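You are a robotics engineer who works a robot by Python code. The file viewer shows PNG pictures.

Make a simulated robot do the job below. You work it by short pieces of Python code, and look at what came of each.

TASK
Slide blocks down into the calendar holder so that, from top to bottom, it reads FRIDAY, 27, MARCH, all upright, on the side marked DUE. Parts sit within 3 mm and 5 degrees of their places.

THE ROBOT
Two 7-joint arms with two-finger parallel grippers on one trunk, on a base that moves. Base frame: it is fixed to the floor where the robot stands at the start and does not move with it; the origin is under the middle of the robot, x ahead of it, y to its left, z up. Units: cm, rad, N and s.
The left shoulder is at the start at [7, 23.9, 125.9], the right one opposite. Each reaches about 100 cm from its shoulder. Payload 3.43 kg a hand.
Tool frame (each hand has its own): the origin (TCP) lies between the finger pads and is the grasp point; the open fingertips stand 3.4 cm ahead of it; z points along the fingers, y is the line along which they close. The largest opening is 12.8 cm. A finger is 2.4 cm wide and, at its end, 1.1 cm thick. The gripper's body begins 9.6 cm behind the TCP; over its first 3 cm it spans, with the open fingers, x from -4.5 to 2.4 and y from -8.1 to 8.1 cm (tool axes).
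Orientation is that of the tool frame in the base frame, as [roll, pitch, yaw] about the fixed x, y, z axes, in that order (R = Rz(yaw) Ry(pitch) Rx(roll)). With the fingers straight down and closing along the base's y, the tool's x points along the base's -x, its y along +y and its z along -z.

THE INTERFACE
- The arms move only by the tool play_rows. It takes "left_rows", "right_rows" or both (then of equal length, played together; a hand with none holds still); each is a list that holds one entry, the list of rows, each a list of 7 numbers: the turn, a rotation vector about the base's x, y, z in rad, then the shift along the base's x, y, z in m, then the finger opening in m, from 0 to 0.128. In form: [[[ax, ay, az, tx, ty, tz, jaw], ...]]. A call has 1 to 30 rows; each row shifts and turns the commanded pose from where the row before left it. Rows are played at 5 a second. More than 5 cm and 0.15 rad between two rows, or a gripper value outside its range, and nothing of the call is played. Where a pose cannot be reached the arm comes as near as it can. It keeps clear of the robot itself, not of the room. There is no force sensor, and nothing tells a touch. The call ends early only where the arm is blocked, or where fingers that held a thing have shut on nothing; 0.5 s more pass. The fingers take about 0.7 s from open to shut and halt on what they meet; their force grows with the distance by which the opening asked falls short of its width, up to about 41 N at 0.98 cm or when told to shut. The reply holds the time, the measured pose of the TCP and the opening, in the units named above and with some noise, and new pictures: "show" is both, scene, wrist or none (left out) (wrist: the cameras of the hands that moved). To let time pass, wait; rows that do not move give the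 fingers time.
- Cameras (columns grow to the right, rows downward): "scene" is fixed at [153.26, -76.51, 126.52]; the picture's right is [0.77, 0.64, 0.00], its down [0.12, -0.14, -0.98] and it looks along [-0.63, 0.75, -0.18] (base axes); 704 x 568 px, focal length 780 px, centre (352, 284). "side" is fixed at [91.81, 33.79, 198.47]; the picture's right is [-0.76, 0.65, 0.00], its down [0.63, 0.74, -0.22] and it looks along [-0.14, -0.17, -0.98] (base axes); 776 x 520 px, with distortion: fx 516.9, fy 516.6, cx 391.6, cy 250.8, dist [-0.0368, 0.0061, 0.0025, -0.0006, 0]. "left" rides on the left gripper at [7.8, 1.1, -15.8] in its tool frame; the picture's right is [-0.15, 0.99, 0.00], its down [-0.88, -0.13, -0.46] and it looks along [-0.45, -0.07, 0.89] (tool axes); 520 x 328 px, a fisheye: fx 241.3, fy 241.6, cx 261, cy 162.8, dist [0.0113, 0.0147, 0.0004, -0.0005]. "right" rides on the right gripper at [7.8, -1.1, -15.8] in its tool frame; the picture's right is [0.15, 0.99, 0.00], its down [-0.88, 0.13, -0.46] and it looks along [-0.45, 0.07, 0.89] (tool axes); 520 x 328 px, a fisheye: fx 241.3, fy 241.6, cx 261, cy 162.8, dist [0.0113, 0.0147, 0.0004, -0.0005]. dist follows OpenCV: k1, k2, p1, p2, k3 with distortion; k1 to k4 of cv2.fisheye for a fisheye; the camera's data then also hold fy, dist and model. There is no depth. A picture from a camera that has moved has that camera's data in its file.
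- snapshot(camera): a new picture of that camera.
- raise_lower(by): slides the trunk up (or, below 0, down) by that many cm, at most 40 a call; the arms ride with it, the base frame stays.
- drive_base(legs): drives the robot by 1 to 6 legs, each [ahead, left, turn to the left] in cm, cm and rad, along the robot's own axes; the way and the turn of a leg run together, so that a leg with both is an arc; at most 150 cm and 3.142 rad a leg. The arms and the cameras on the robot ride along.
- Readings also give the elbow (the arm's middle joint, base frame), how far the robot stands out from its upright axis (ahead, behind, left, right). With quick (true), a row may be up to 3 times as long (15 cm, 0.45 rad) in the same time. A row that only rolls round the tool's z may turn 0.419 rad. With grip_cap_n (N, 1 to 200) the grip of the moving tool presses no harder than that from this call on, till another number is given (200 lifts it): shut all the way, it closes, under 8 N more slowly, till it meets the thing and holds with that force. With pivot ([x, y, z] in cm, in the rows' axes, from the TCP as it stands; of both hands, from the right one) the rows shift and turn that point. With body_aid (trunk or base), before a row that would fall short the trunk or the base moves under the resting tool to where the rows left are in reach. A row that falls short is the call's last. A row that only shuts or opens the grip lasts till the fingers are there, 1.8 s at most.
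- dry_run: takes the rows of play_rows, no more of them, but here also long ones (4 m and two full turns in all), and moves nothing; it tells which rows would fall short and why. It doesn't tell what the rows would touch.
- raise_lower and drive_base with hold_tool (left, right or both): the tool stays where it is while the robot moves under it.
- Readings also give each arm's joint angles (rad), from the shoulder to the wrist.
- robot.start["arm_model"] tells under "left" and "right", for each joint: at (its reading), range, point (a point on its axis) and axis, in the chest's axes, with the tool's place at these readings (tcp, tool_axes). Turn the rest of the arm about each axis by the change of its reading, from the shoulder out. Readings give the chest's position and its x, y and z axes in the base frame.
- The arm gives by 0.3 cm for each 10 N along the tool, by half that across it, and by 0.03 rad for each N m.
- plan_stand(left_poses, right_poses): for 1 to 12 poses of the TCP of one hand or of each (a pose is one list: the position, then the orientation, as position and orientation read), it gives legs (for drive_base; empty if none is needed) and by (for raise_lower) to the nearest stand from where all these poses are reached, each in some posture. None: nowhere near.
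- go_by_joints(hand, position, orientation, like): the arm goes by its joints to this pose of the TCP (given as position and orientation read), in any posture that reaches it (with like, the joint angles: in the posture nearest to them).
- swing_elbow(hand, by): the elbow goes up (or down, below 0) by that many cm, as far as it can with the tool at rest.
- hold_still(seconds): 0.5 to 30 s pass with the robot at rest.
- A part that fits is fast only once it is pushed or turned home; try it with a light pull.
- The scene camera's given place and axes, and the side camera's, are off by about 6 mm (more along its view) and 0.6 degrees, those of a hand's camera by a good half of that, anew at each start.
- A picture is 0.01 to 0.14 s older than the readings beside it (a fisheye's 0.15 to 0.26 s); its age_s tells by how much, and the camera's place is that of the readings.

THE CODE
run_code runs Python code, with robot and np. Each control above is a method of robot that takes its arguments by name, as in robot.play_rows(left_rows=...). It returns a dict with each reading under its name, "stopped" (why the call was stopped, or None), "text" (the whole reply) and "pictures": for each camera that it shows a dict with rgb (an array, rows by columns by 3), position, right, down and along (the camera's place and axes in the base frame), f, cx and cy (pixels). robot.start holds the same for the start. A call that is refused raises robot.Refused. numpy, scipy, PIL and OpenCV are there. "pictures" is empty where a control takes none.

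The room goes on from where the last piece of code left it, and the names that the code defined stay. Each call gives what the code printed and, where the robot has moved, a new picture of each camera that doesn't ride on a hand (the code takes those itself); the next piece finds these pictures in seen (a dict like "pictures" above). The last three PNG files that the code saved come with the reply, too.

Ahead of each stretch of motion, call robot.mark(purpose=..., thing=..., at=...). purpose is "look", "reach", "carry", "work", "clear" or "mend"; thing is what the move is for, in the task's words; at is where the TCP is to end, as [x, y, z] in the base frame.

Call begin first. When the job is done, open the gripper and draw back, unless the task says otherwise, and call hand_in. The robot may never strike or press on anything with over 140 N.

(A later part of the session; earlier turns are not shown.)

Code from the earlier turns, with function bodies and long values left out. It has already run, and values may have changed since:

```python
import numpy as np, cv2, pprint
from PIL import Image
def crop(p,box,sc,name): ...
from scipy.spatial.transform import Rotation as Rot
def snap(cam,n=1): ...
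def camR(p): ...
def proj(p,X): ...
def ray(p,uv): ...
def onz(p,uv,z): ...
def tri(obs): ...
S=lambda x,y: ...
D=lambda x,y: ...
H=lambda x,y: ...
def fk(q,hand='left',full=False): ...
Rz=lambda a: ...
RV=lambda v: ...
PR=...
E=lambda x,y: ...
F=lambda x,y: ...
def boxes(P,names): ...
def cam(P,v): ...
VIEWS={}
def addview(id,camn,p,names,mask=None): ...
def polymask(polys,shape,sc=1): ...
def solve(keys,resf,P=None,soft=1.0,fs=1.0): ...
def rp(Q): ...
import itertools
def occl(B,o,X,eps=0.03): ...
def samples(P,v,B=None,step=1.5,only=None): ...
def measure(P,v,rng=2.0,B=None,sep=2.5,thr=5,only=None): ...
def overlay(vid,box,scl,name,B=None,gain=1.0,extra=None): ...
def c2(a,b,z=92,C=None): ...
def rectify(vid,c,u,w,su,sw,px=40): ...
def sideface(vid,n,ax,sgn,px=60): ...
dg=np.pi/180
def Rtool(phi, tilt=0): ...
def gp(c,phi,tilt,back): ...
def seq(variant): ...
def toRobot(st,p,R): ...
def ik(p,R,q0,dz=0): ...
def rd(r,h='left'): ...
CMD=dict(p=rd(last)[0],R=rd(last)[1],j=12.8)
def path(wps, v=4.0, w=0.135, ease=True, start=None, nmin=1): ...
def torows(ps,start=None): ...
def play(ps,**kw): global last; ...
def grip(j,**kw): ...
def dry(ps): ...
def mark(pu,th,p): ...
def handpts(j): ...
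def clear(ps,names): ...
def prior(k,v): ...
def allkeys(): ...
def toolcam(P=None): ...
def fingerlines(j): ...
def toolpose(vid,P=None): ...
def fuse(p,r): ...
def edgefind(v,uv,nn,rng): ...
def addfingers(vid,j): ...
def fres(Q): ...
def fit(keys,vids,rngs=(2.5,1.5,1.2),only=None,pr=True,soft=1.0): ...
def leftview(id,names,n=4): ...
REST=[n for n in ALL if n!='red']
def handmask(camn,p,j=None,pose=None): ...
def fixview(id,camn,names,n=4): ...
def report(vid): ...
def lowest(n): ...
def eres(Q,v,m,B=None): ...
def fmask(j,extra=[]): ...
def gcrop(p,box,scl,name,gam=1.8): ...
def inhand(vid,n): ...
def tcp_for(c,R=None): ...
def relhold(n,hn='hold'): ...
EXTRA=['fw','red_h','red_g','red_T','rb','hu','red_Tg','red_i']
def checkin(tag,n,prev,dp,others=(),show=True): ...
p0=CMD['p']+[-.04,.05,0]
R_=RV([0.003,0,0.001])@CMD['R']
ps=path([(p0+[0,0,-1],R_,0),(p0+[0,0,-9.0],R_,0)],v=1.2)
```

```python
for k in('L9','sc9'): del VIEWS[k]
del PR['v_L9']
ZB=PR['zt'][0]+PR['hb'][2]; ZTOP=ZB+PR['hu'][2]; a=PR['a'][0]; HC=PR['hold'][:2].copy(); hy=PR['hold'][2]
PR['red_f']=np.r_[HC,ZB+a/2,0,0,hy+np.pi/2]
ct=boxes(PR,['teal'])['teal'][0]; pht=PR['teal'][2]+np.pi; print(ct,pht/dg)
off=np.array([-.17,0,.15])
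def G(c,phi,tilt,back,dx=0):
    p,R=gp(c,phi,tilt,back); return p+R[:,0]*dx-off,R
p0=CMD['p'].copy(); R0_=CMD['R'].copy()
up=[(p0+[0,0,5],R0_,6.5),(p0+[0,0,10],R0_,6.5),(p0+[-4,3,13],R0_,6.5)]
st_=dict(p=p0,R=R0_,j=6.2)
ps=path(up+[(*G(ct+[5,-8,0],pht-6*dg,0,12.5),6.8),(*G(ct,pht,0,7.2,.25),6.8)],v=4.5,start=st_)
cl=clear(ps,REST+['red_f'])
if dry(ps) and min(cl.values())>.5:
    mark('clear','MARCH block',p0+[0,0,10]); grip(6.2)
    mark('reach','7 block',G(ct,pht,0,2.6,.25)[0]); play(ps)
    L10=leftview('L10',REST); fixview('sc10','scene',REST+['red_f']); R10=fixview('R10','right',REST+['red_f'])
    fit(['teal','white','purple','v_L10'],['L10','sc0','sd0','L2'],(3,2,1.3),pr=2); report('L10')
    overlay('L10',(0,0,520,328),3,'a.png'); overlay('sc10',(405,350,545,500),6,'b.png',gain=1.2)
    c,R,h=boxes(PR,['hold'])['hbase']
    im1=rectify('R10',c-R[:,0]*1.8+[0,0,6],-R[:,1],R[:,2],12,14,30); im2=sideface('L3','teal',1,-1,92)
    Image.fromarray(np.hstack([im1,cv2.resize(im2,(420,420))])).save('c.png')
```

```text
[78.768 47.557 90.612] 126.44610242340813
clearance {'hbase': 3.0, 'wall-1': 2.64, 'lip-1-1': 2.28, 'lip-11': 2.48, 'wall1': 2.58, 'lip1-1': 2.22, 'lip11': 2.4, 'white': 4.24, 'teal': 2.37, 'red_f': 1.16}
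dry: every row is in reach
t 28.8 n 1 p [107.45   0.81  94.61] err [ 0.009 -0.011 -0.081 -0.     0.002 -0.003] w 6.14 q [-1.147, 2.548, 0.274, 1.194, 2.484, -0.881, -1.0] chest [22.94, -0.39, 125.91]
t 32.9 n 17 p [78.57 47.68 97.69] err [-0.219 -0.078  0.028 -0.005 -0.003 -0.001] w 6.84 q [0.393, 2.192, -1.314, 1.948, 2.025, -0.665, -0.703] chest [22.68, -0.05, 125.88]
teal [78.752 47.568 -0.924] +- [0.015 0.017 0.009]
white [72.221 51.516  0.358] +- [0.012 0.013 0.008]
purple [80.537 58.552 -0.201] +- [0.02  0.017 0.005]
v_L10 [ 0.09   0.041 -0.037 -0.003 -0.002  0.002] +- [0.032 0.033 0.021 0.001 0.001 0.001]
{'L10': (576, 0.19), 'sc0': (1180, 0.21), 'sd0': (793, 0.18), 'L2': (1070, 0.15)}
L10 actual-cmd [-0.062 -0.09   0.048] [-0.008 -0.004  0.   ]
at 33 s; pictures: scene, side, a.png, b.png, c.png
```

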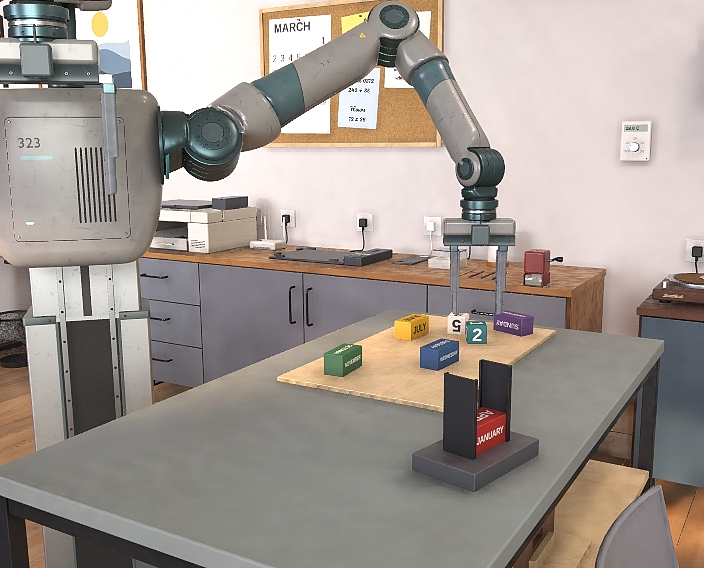

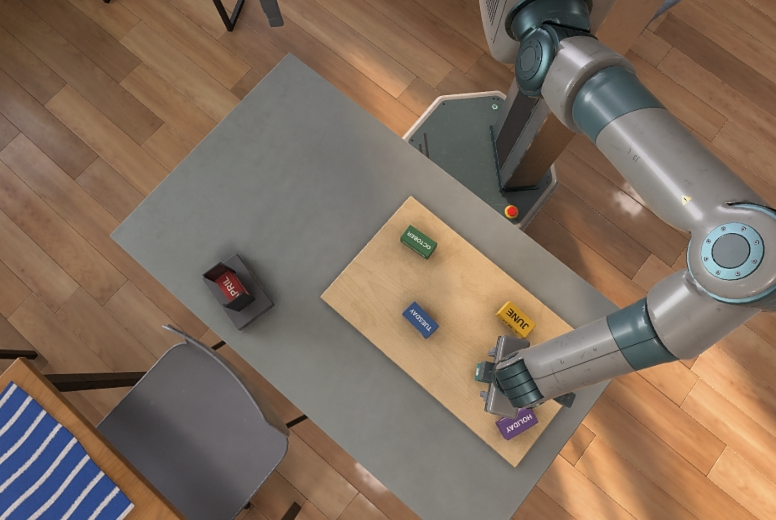

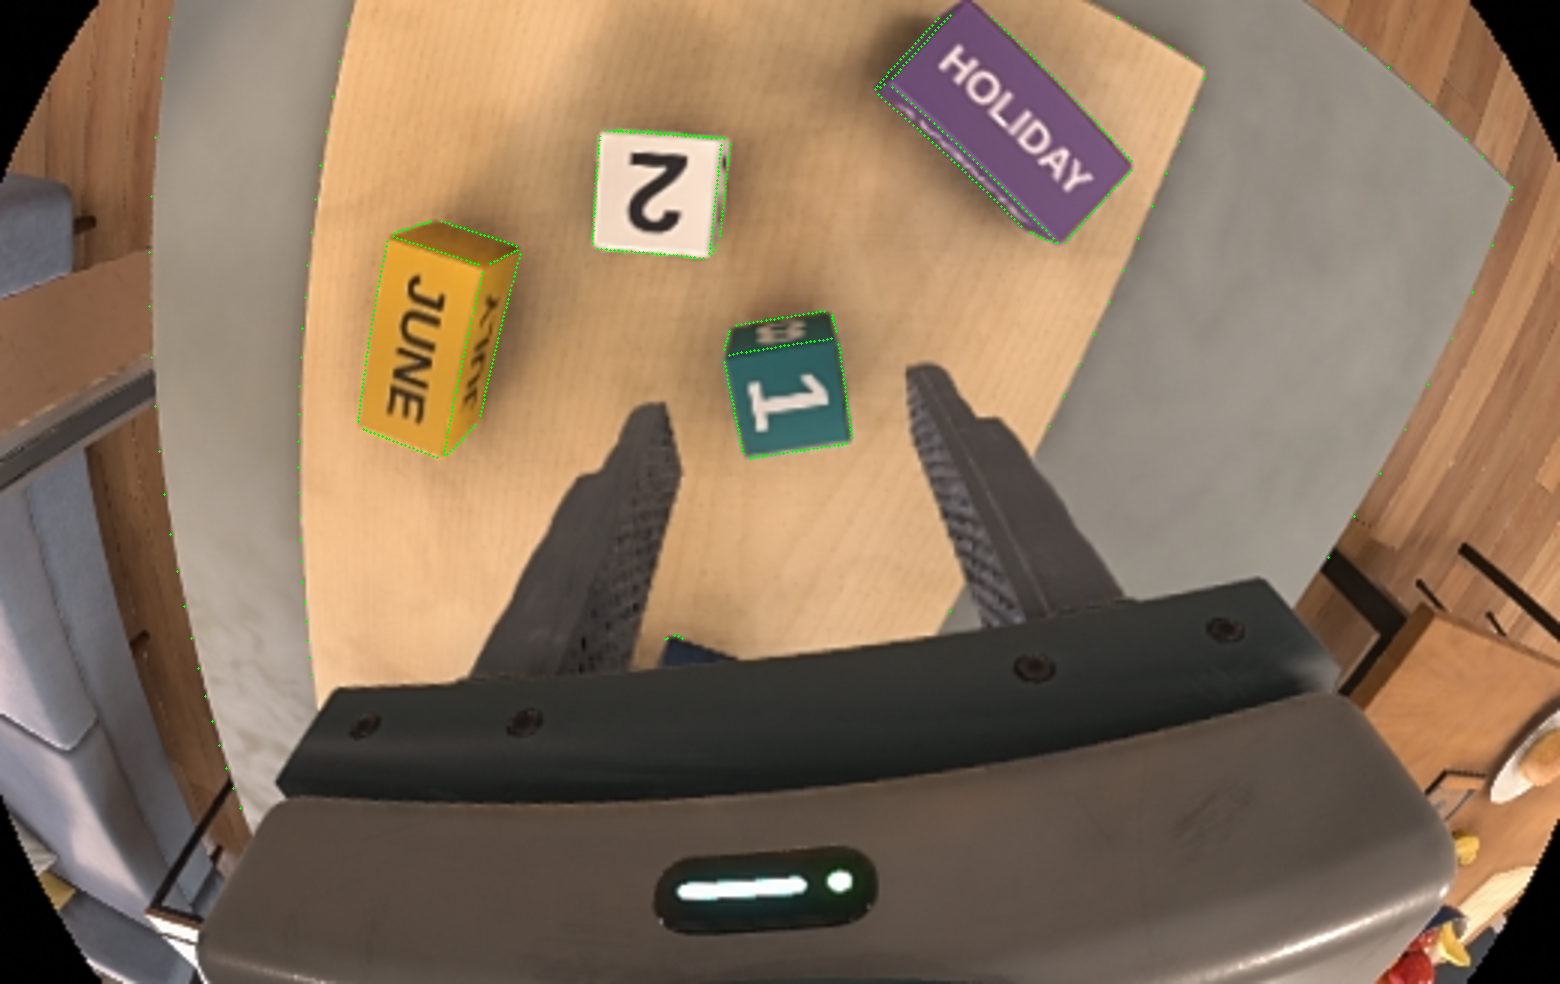

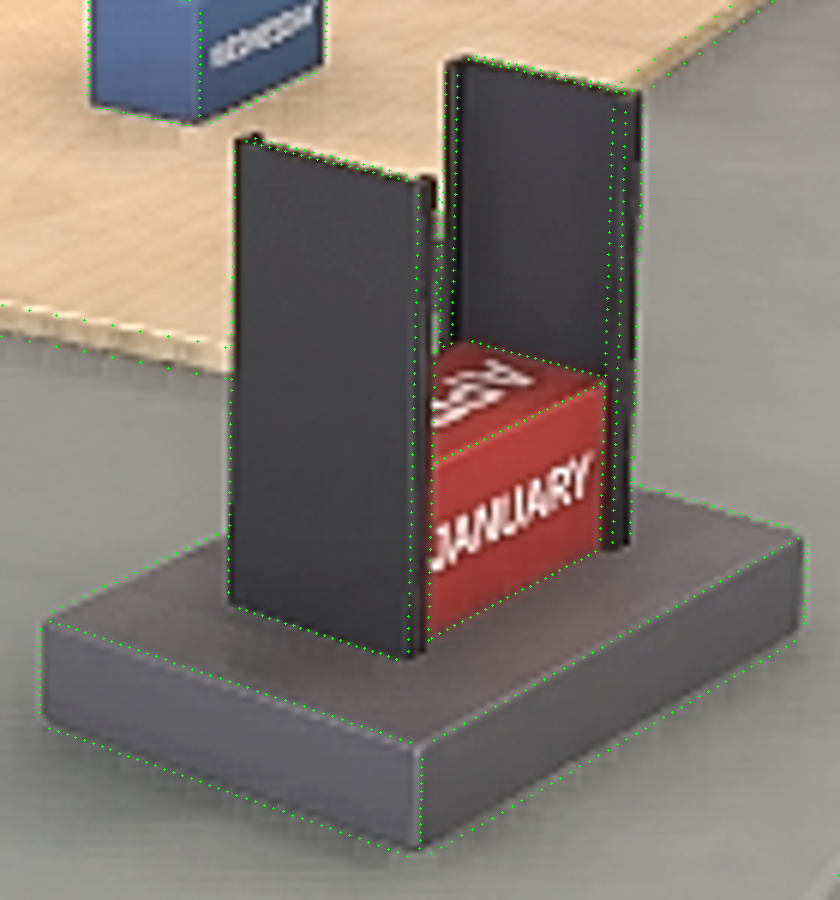

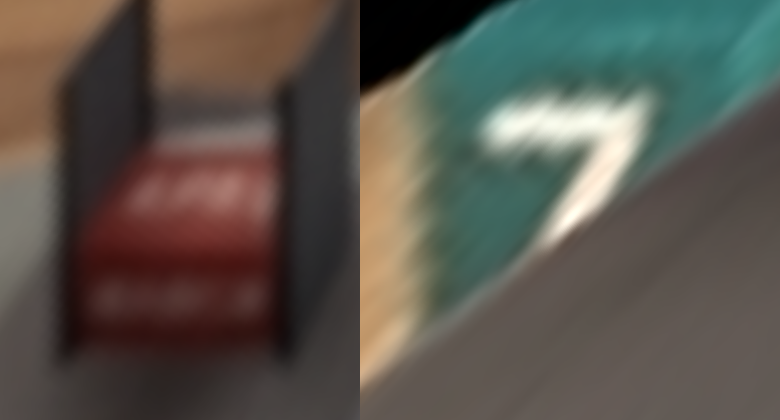

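```python
ct=boxes(PR,['teal'])['teal'][0]; pht=PR['teal'][2]+np.pi
off=np.array([-.12,-.06,.12]); g=G(ct,pht,0,2.65,.25)
play(path([(g[0],RV([.005,.002,0])@g[1],5.6)],v=2.2))
r=grip(0,grip_cap_n=15); assert 3.2<r['left_width']<3.8
REST=[n for n in REST if n!='teal']; PR['teal_g']=PR['teal'].copy()
L11=leftview('L11',REST+['teal_g']); fixview('sc11','scene',['teal_g'])
fit(['teal_g','v_L11'],['L11','sc11'],(3,2,1.3),pr=2); report('L11'); ih=inhand('L11','teal_g'); print(ih)
Rh=Rz(hy); off=np.array([-.2,.03,.05])
Rg=RV([.004,-.006,0])@Rtool(np.pi/2+hy)
hov=np.r_[HC,ZTOP+a/2+.5]+Rh@[0,-1.82,0]
ps=path([(tcp_for(ct+[.5,-.8,5],CMD['R']),CMD['R'],0),(tcp_for([92,24,hov[2]+1.5]),Rtool(105*dg),0),(tcp_for(hov+[-2,2.5,1.8]),Rg,0),(tcp_for(hov),Rg,0)],v=4.3)
ps.insert(-1,(ps[-1][0]*.7+ps[-2][0]*.3+[0,0,.25],Rg,0))
print(np.array([p for p,_,_ in ps])); cl=clear([(p,R,3.6) for p,R,_ in ps],REST)
if dry(ps+[(ps[-1][0]-[0,0,6.5],Rg,0)]):
    mark('carry','7 block',tcp_for(np.r_[hov[:2],ZB+1.5*a])); play(ps)
    PR['teal_h']=np.r_[hov,0,0,hy+np.pi/2]
    checkin('12','teal_i','teal_h',[0,0,0],['red_f'])
```

```text
t 34.4 n 4 p [78.71 47.83 93.29] err [-0.011  0.003  0.148 -0.006 -0.004 -0.005] w 5.48 q [0.353, 2.114, -1.349, 1.929, 1.95, -0.581, -0.634] chest [22.69, -0.04, 125.88]
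t 36.8 n 1 p [78.61 47.69 93.35] err [-0.111 -0.137  0.208 -0.004 -0.002 -0.002] w 3.52 q [0.349, 2.115, -1.346, 1.93, 1.946, -0.585, -0.627] chest [22.68, -0.06, 125.88]
teal_g [78.78  47.518 -0.932] +- [0.026 0.022 0.012]
v_L11 [ 0.028 -0.009 -0.048 -0.002 -0.     0.002] +- [0.024 0.024 0.012 0.001 0.001 0.001]
{'L11': (593, 0.22), 'sc11': (20, 0.03)}
L11 actual-cmd [-0.057 -0.142  0.203] [-0.005 -0.002  0.   ]
(array([-0.204, -0.008,  2.733]), array([[-1.   , -0.009,  0.   ],
       [-0.009,  1.   , -0.   ],
       [-0.   , -0.   , -1.   ]]))
[[ 78.851  47.649  94.976]
 [ 79.411  46.783  98.5  ]
 [ 80.982  44.115 101.082]
 [ 82.803  40.895 102.76 ]
 [ 84.694  37.515 103.996]
 [ 86.621  34.063 104.941]
 [ 88.576  30.568 105.649]
 [ 90.557  27.05  106.127]
 [ 92.568  23.523 106.332]
 [ 94.552  19.974 106.412]
 [ 96.507  16.41  106.479]
 [ 98.471  12.849 106.533]
 [100.479   9.313 106.574]
 [102.571   5.827 106.602]
 [104.797   2.424 106.615]
 [106.542   0.105 105.741]
 [107.107  -0.572 105.343]
 [107.35   -0.863 104.815]]
clearance {'table': 3.54, 'board': 2.75, 'wall-1': 1.78, 'lip-1-1': 1.63, 'lip-11': 1.65, 'wall1': 3.37, 'lip1-1': 3.37, 'lip11': 3.73, 'white': 3.63}
dry: every row is in reach
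t 41.0 n 18 p [107.3   -1.17 104.93] err [-0.05  -0.307  0.115 -0.004  0.004 -0.003] w 3.52 q [-1.045, 2.461, 0.532, 1.196, 2.25, -1.152, -0.864] chest [22.84, -0.32, 125.8]
teal_i [106.933  -0.977 102.234   0.02   -0.028   1.542] +- [0.051 0.026 0.02  0.016 0.015 0.02 ]
v_L12 [-0.061  0.036  0.064  0.001  0.001 -0.001] +- [0.032 0.032 0.039 0.001 0.001 0.001]
{'L12': (394, 0.25), 'sc12': (483, 0.24)}
L12 actual-cmd [-0.17  -0.28   0.224] [-0.003  0.006 -0.004]
teal_i bottom centre in holder [-0.21  -1.727 10.179] over top 0.6 rot [ 0.031 -0.004  0.02 ]
in hand [ 0.15  -0.257  2.806]
at 41 s; pictures: scene, side, a.png, b.png
```

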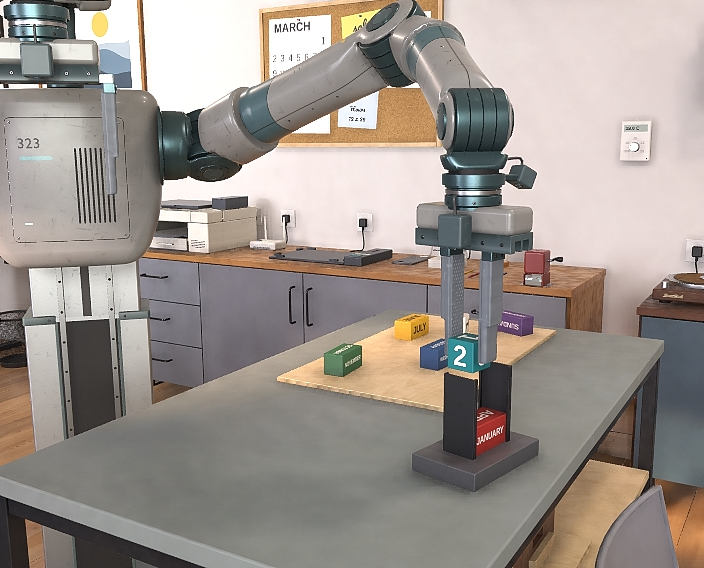

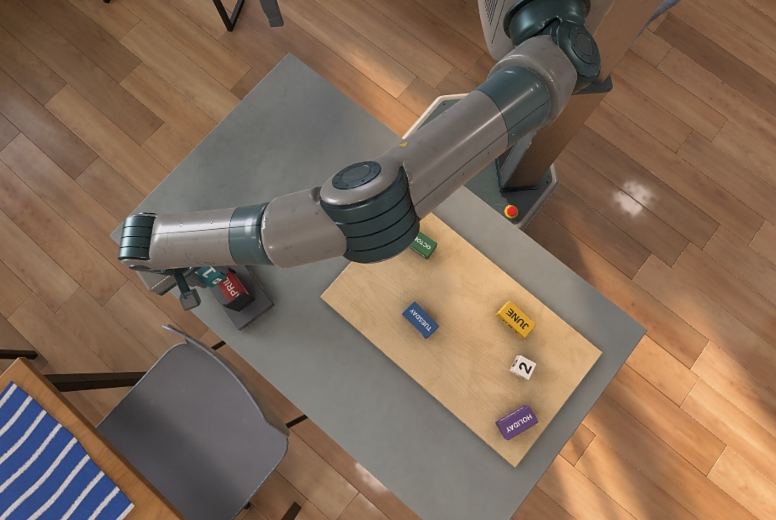

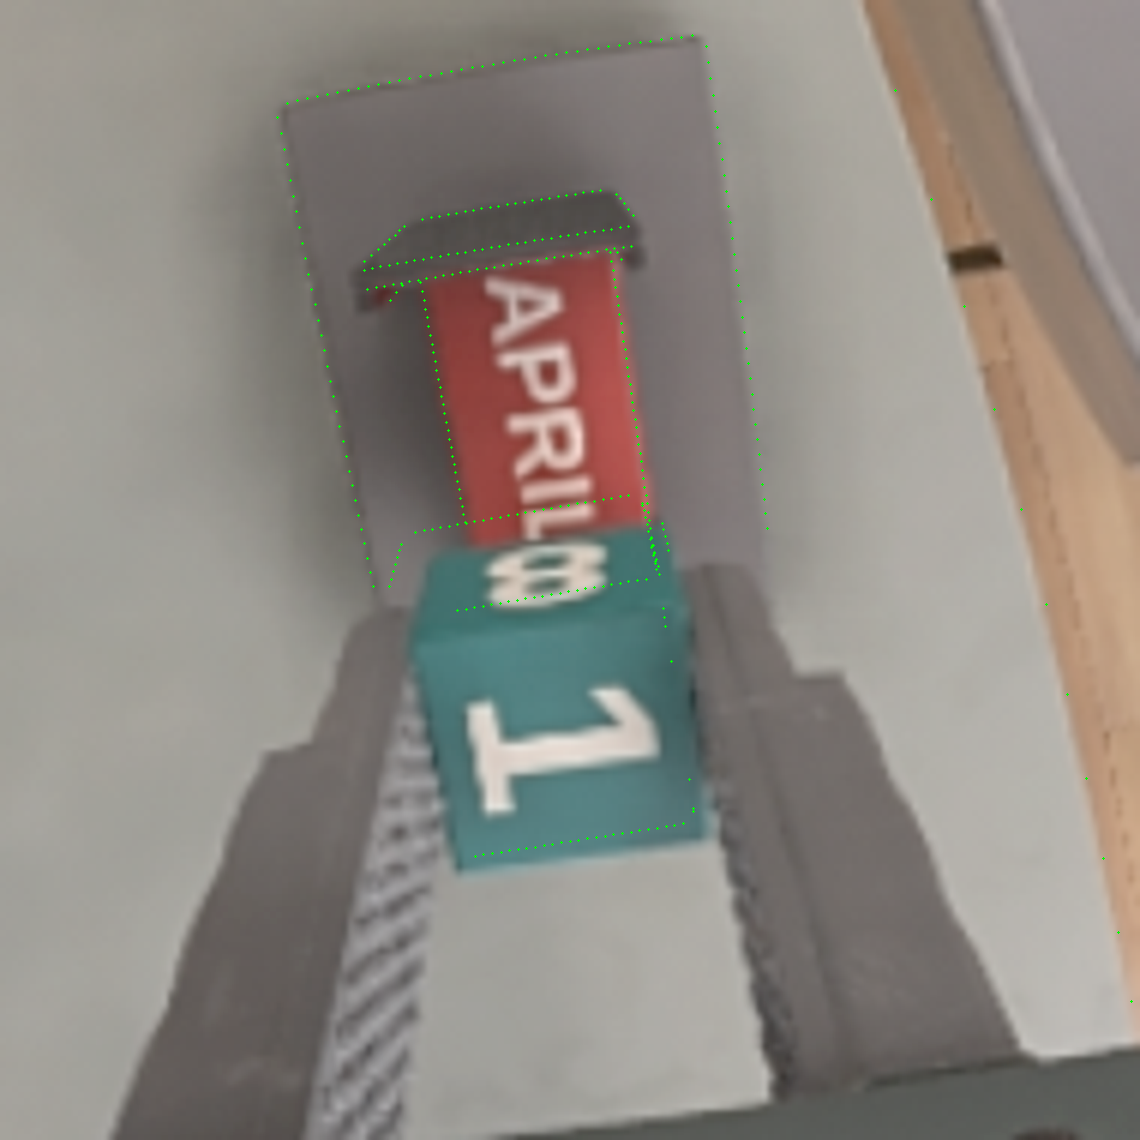

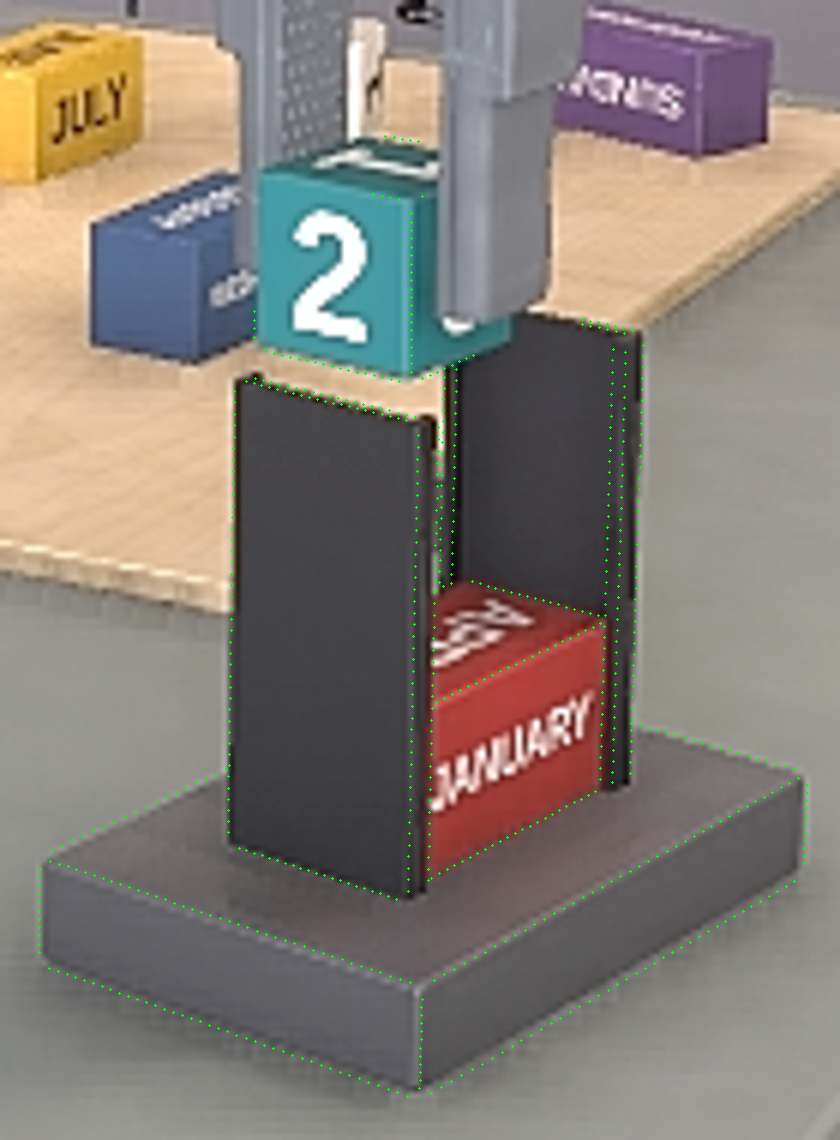

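```python
def fromhand(vid,ih):
    p_,R_=toolpose(vid); return np.r_[p_+R_@ih[0],Rot.from_matrix(R_@ih[1]).as_rotvec()]
def checkin(tag,n,others=(),new=True,refit=True,box=(170,30,360,220)):
    o=list(others)
    if new: leftview('L'+tag,REST+[n]+o); fixview('sc'+tag,'scene',[n,'hold']+o)
    PR[n]=fromhand('L'+tag,ih); fit(['v_L'+tag],['L'+tag],(3,2,1.3),only=['h','wall','lip','table','board']+REST,pr=False)
    PR[n]=fromhand('L'+tag,ih); print('by hand:'); relhold(n)
    if refit: fit([n,'v_L'+tag],['L'+tag,'sc'+tag],(1.8,1.3),pr=2)
    report('L'+tag); rh=relhold(n); print('in hand',inhand('L'+tag,n)[0])
    overlay('L'+tag,box,6,'a.png',gain=1.4); overlay('sc'+tag,(405,310,545,500),6,'b.png',gain=1.2)
    return rh
checkin('12','teal_i',['red_f'],new=False)
fit(['red_f'],['L12','sc12','sc10'],(1.5,),soft=.03); relhold('red_f')
```

```text
by hand:
teal_i bottom centre in holder [ 0.08  -2.135 10.238] over top 0.66 rot [ 0.001  0.    -0.012]
teal_i [107.176  -1.307 102.322   0.003  -0.016  -1.617] +- [0.023 0.019 0.017 0.013 0.012 0.009]
v_L12 [-0.069  0.037  0.066  0.     0.001 -0.001] +- [0.029 0.032 0.036 0.001 0.001 0.001]
{'L12': (431, 0.21), 'sc12': (486, 0.23)}
L12 actual-cmd [-0.179 -0.279  0.226] [-0.003  0.005 -0.004]
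teal_i bottom centre in holder [ 0.063 -2.114 10.267] over top 0.69 rot [-0.008 -0.012  0.003]
in hand [-0.166  0.013  2.72 ]
red_f [107.31    0.789  92.09   -0.018  -0.014   1.521] +- [0.016 0.028 0.015 0.008 0.009 0.008]
{'L12': (435, 0.19), 'sc12': (498, 0.19), 'sc10': (1137, 0.22)}
red_f bottom centre in holder [ 0.11  -0.004  0.035] over top -9.54 rot [-0.002 -0.02  -0.002]
at 41 s; pictures: a.png, b.png
```

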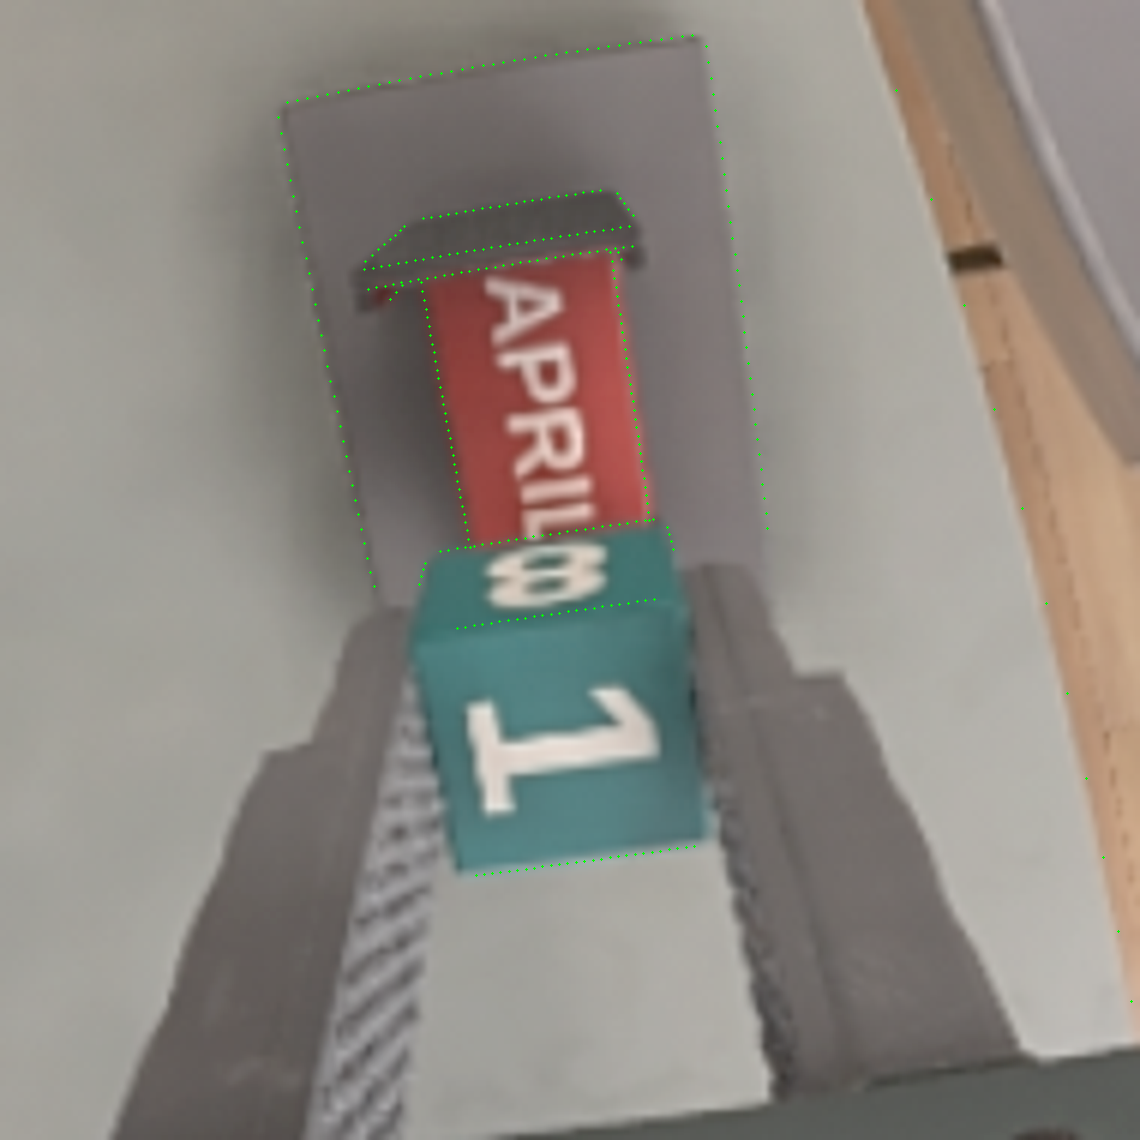

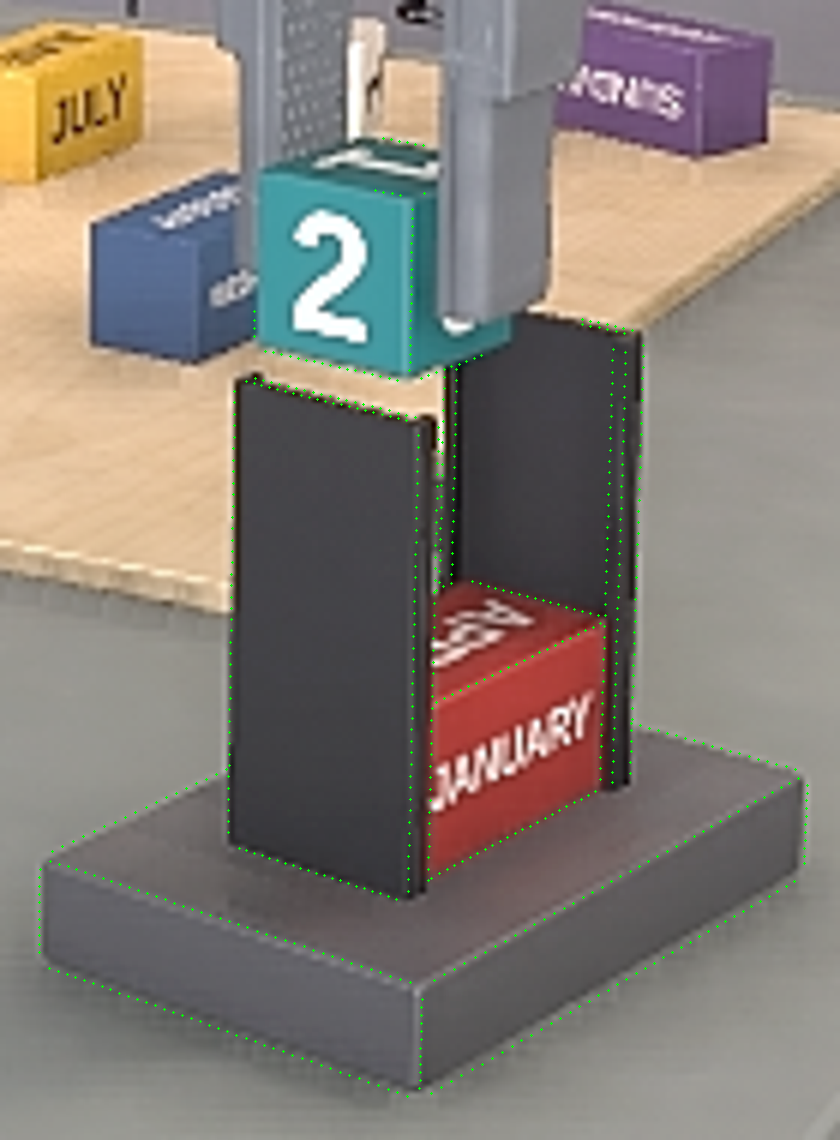

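```python
R_=RV([0.002,0,0.003])@CMD['R']; p0=CMD['p']+Rh@[-.06,.38,0]
play([(p0+[0,0,-z],R_,0) for z in(.1,.3,.6,1.0,1.4)])
rh=checkin('13','teal_j',['red_f'])
```

```text
t 42.4 n 5 p [107.24  -0.62 103.68] err [-0.068 -0.14   0.265 -0.006  0.004 -0.006] w 3.52 q [-1.061, 2.45, 0.529, 1.204, 2.239, -1.129, -0.864] chest [22.84, -0.3, 125.8]
by hand:
teal_j bottom centre in holder [ 0.059 -1.643  8.915] over top -0.66 rot [ 0.001 -0.001 -0.012]
teal_j [107.202  -0.796 101.032  -0.011  -0.021  -1.621] +- [0.026 0.02  0.025 0.02  0.017 0.012]
v_L13 [-0.036  0.013  0.083  0.001  0.001 -0.001] +- [0.028 0.031 0.036 0.001 0.001 0.001]
{'L13': (399, 0.22), 'sc13': (460, 0.22)}
L13 actual-cmd [-0.111 -0.168  0.29 ] [-0.005  0.005 -0.007]
teal_j bottom centre in holder [ 0.055 -1.624  8.977] over top -0.6 rot [-0.02  -0.007 -0.001]
in hand [-0.15   0.01   2.673]
at 42 s; pictures: scene, side, a.png, b.png
```

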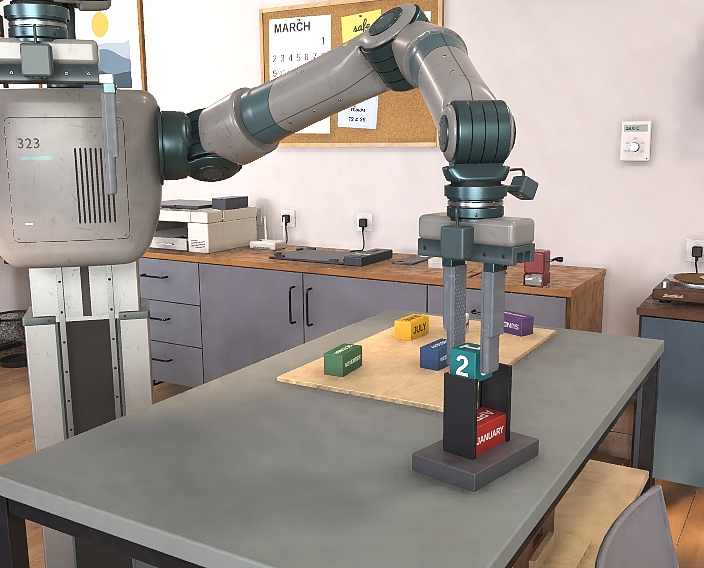

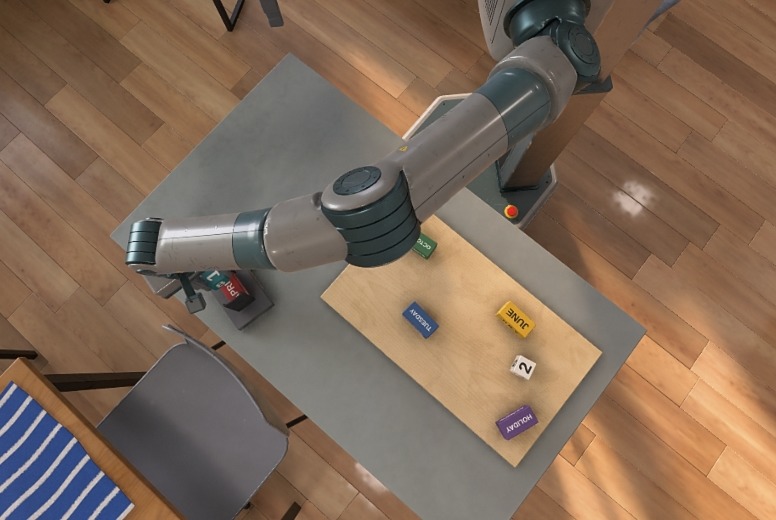

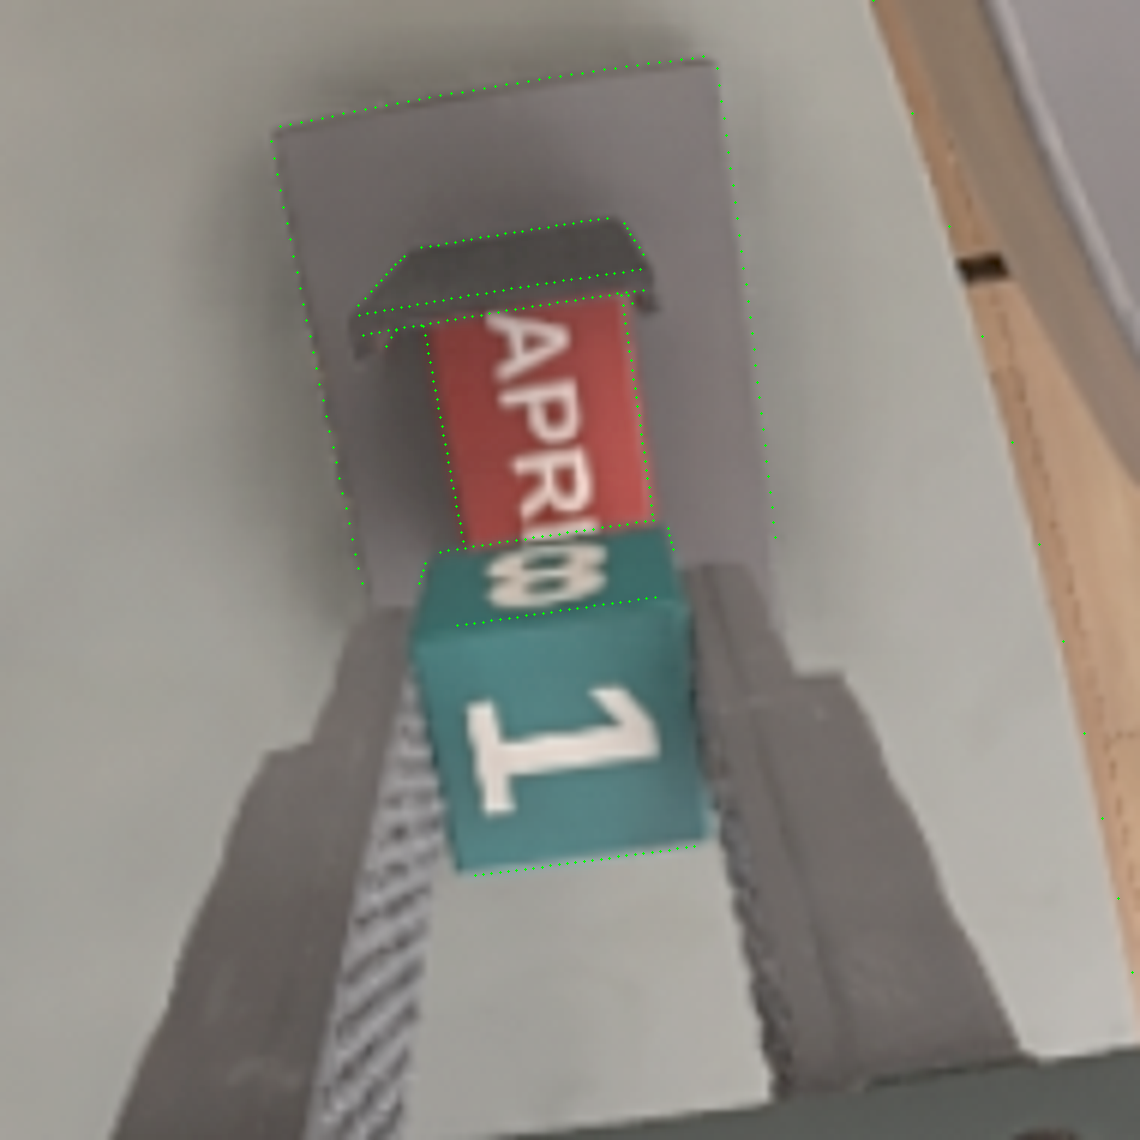

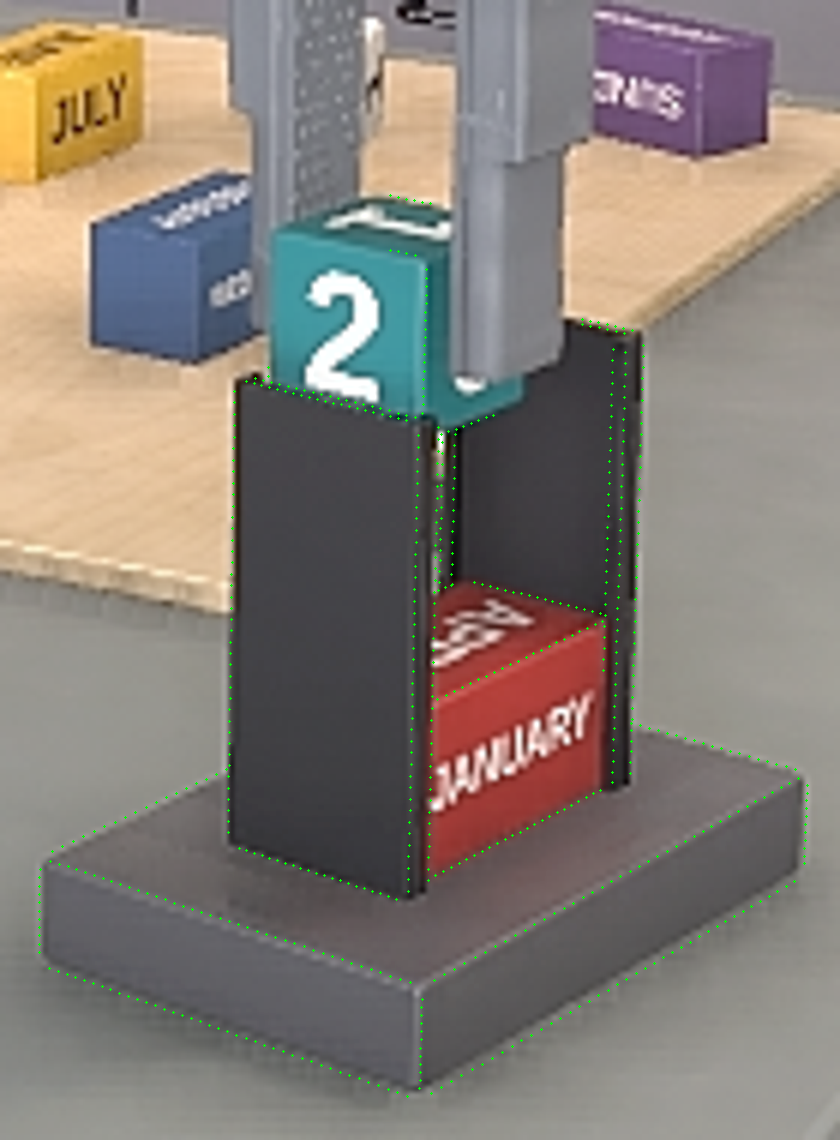

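```python
p0=CMD['p']+Rh@[-.03,-.22,0]; R_=RV([0.002,0,0.004])@CMD['R']
play(path([(p0+[0,0,-1.5],R_,0),(p0+[0,0,-5.3],R_,0)],v=1.2))
rh=checkin('14','teal_k',['red_f'],refit=False)
```

```text
t 44.1 n 6 p [107.12  -0.76  98.39] err [-0.148 -0.062  0.275 -0.005  0.002  0.001] w 3.52 q [-1.148, 2.454, 0.534, 1.204, 2.218, -1.047, -0.84] chest [22.84, -0.31, 125.8]
by hand:
teal_k bottom centre in holder [ 0.003 -1.781  3.686] over top -5.89 rot [ 0.002 -0.002 -0.003]
L14 actual-cmd [-0.109 -0.094  0.359] [-0.006  0.004 -0.001]
teal_k bottom centre in holder [ 0.003 -1.781  3.686] over top -5.89 rot [ 0.002 -0.002 -0.003]
in hand [-0.204 -0.008  2.733]
at 44 s; pictures: scene, side, a.png, b.png
```

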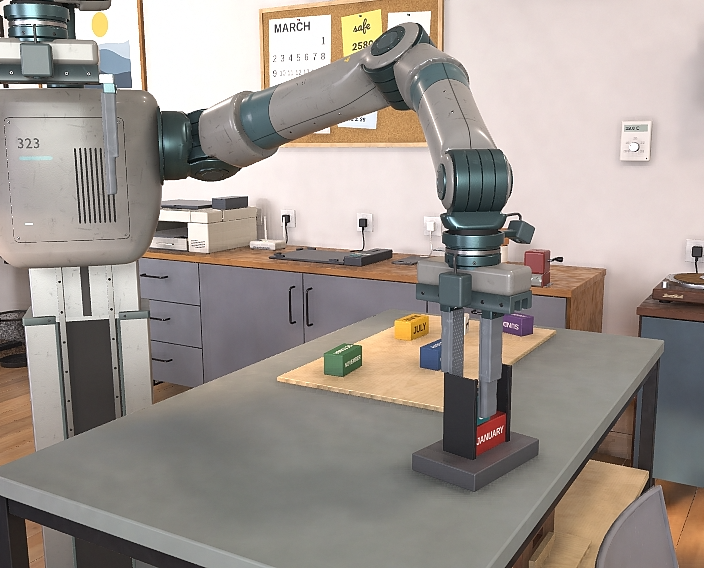

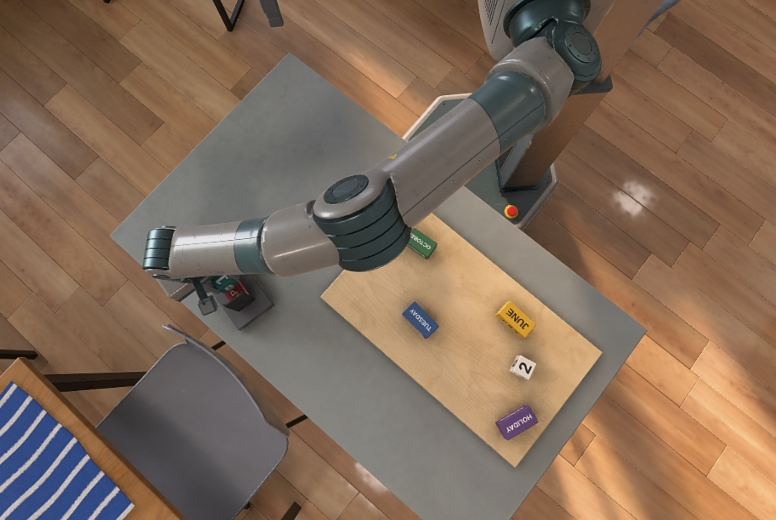

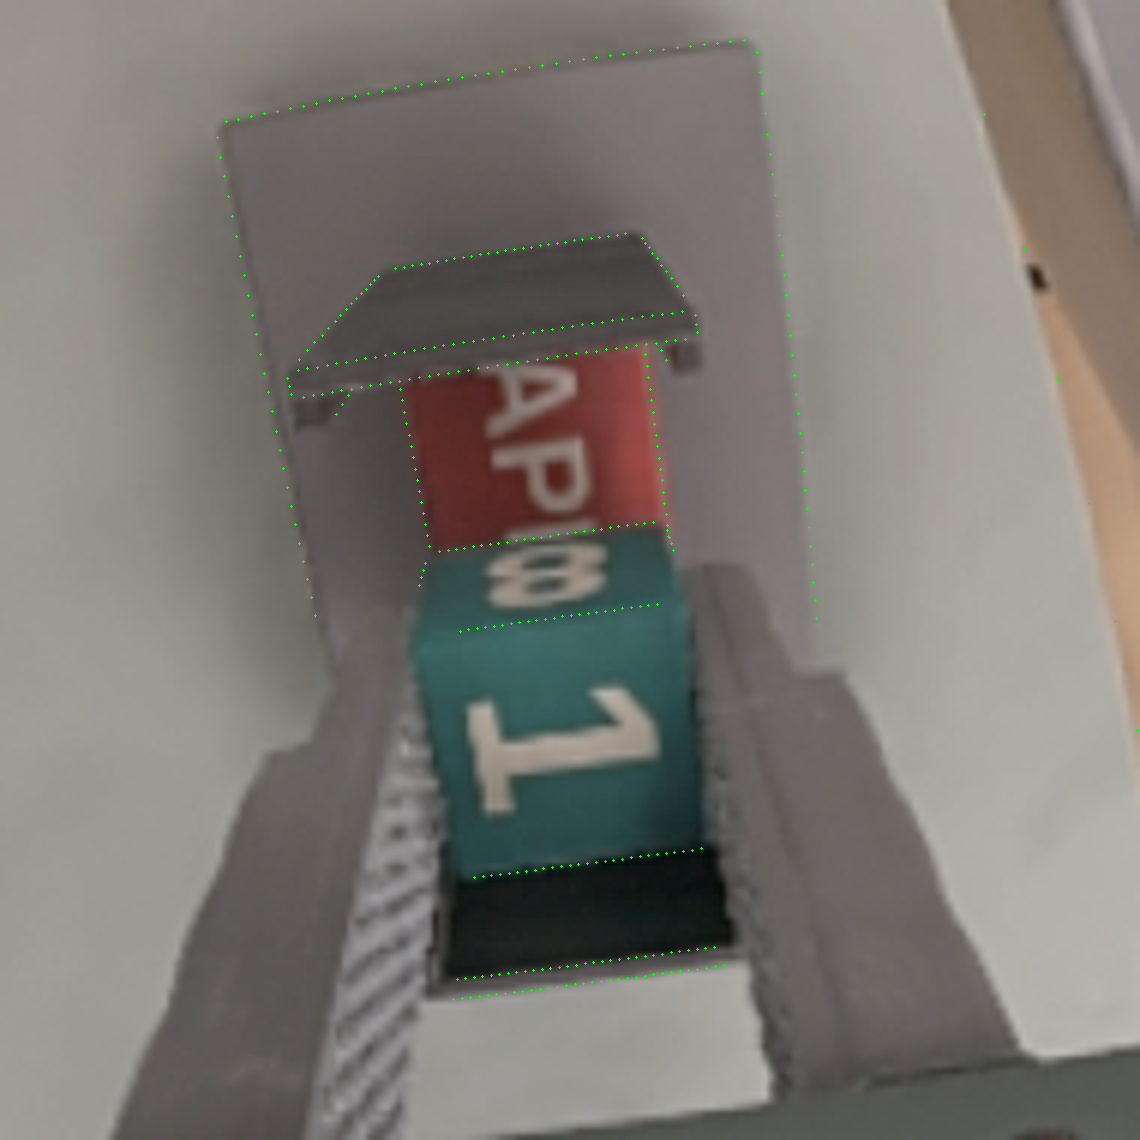

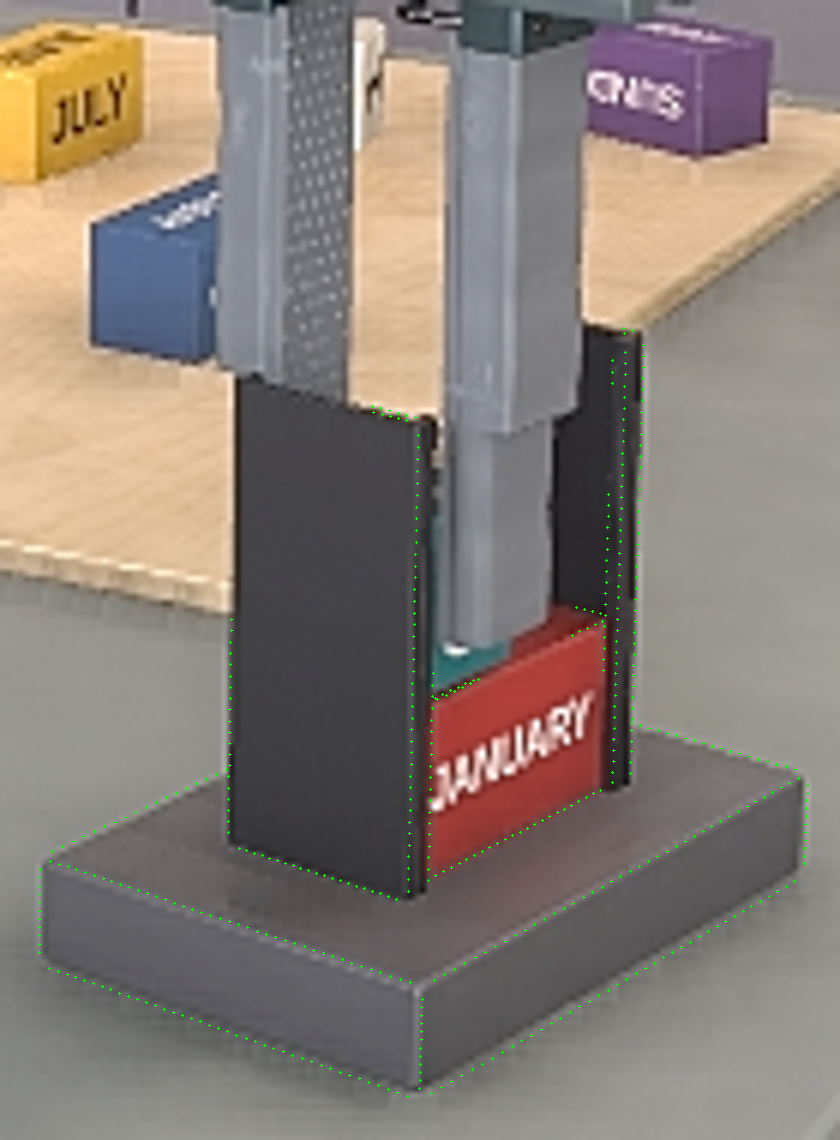

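```python
p0=CMD['p']+Rh@[0,-.16,0]
play([(p0,CMD['R'],0),(p0+[0,0,-.12],CMD['R'],0)])
rh=checkin('15','teal_f',['red_f'],refit=False)
assert rh[0][1]<-1.8 and rh[0][2]<3.68
cw=boxes(PR,['white'])['white'][0]; phw=PR['white'][2]+np.pi/2
off=np.array([-.1,-.08,.15])
p0=CMD['p'].copy(); R0_=CMD['R'].copy()
up=[(p0+[0,0,3],R0_,6.2),(p0+[0,0,6.5],R0_,6.2),(p0+[-4,3,9.5],R0_,6.2)]
ps=path(up+[(*G(cw+[5,-10,3],phw-5*dg,-32*dg,13),6.6),(*G(cw,phw,-45*dg,8.5),6.6)],v=4.5,start=dict(p=p0,R=R0_,j=6.2))
cl=clear(ps,REST+['red_f','teal_f'])
spw=np.array([100,19,PR['zt'][0]+a/2])
fut=[(*G(cw,phw,-45*dg,2.7),4),(*G([86,35,98],145*dg,0,2.7),4),(*G(spw,np.pi+hy,45*dg,2.7),4),(*G(spw,np.pi/2+hy,0,2.7),4)]
if dry(ps+fut) and min(cl.values())>.3:
    mark('clear','7 block',p0+[0,0,6.5]); grip(6.2)
    mark('reach','2 block',G(cw,phw,-45*dg,2.7)[0]); play(ps)
    L16=leftview('L16',REST); fixview('sc16','scene',REST+['red_f','teal_f']); R16=fixview('R16','right',REST+['red_f','teal_f']); fixview('sd16','side',['hold','red_f','teal_f'])
    fit(['white','v_L16'],['L16','L10','sc0','sd0','L2'],(3,2,1.3),pr=2); report('L16')
    overlay('L16',(0,0,520,328),3,'a.png'); overlay('sc16',(405,350,545,500),6,'b.png',gain=1.2)
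    c,R,h=boxes(PR,['hold'])['hbase']
    Image.fromarray(rectify('R16',c-R[:,0]*1.8+[0,0,6],-R[:,1],R[:,2],12,14,30)).save('c.png')
```

```text
t 44.7 n 2 p [107.19  -0.74  98.29] err [-0.07   0.118  0.295 -0.003  0.001  0.001] w 3.52 q [-1.147, 2.464, 0.517, 1.203, 2.234, -1.037, -0.846] chest [22.81, -0.36, 125.92]
by hand:
teal_f bottom centre in holder [-0.025 -1.861  3.572] over top -6.0 rot [ 0.006 -0.004 -0.004]
L15 actual-cmd [-0.139 -0.029  0.365] [-0.002  0.002 -0.002]
teal_f bottom centre in holder [-0.025 -1.861  3.572] over top -6.0 rot [ 0.006 -0.004 -0.004]
in hand [-0.204 -0.008  2.733]
clearance {'board': 4.4, 'wall-1': 1.18, 'lip-1-1': 0.96, 'lip-11': 1.18, 'wall1': 4.21, 'lip1-1': 3.84, 'lip11': 3.85, 'yellow': 1.67, 'white': 2.8, 'red_f': 2.97, 'teal_f': 1.14}
dry: every row is in reach
t 45.3 n 1 p [107.    -0.9   98.13] err [-0.26  -0.042  0.135 -0.003  0.002  0.001] w 6.22 q [-1.148, 2.464, 0.515, 1.203, 2.236, -1.033, -0.846] chest [22.78, -0.45, 125.91]
t 49.4 n 17 p [74.54 45.91 96.41] err [ 0.11  -0.057 -0.062 -0.006 -0.    -0.001] w 6.53 q [-0.375, 2.128, -0.672, 2.15, 1.456, -1.178, -0.04] chest [22.59, -0.05, 125.99]
white [72.217 51.514  0.357] +- [0.009 0.01  0.006]
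v_L16 [ 0.052 -0.032  0.045  0.    -0.    -0.   ] +- [0.035 0.033 0.028 0.001 0.001 0.001]
{'L16': (430, 0.23), 'L10': (580, 0.19), 'sc0': (1181, 0.21), 'sd0': (789, 0.18), 'L2': (1071, 0.15)}
L16 actual-cmd [ 0.119 -0.13   0.047] [-0.005 -0.001 -0.002]
at 49 s; pictures: scene, side, a.png, b.png, c.png
```

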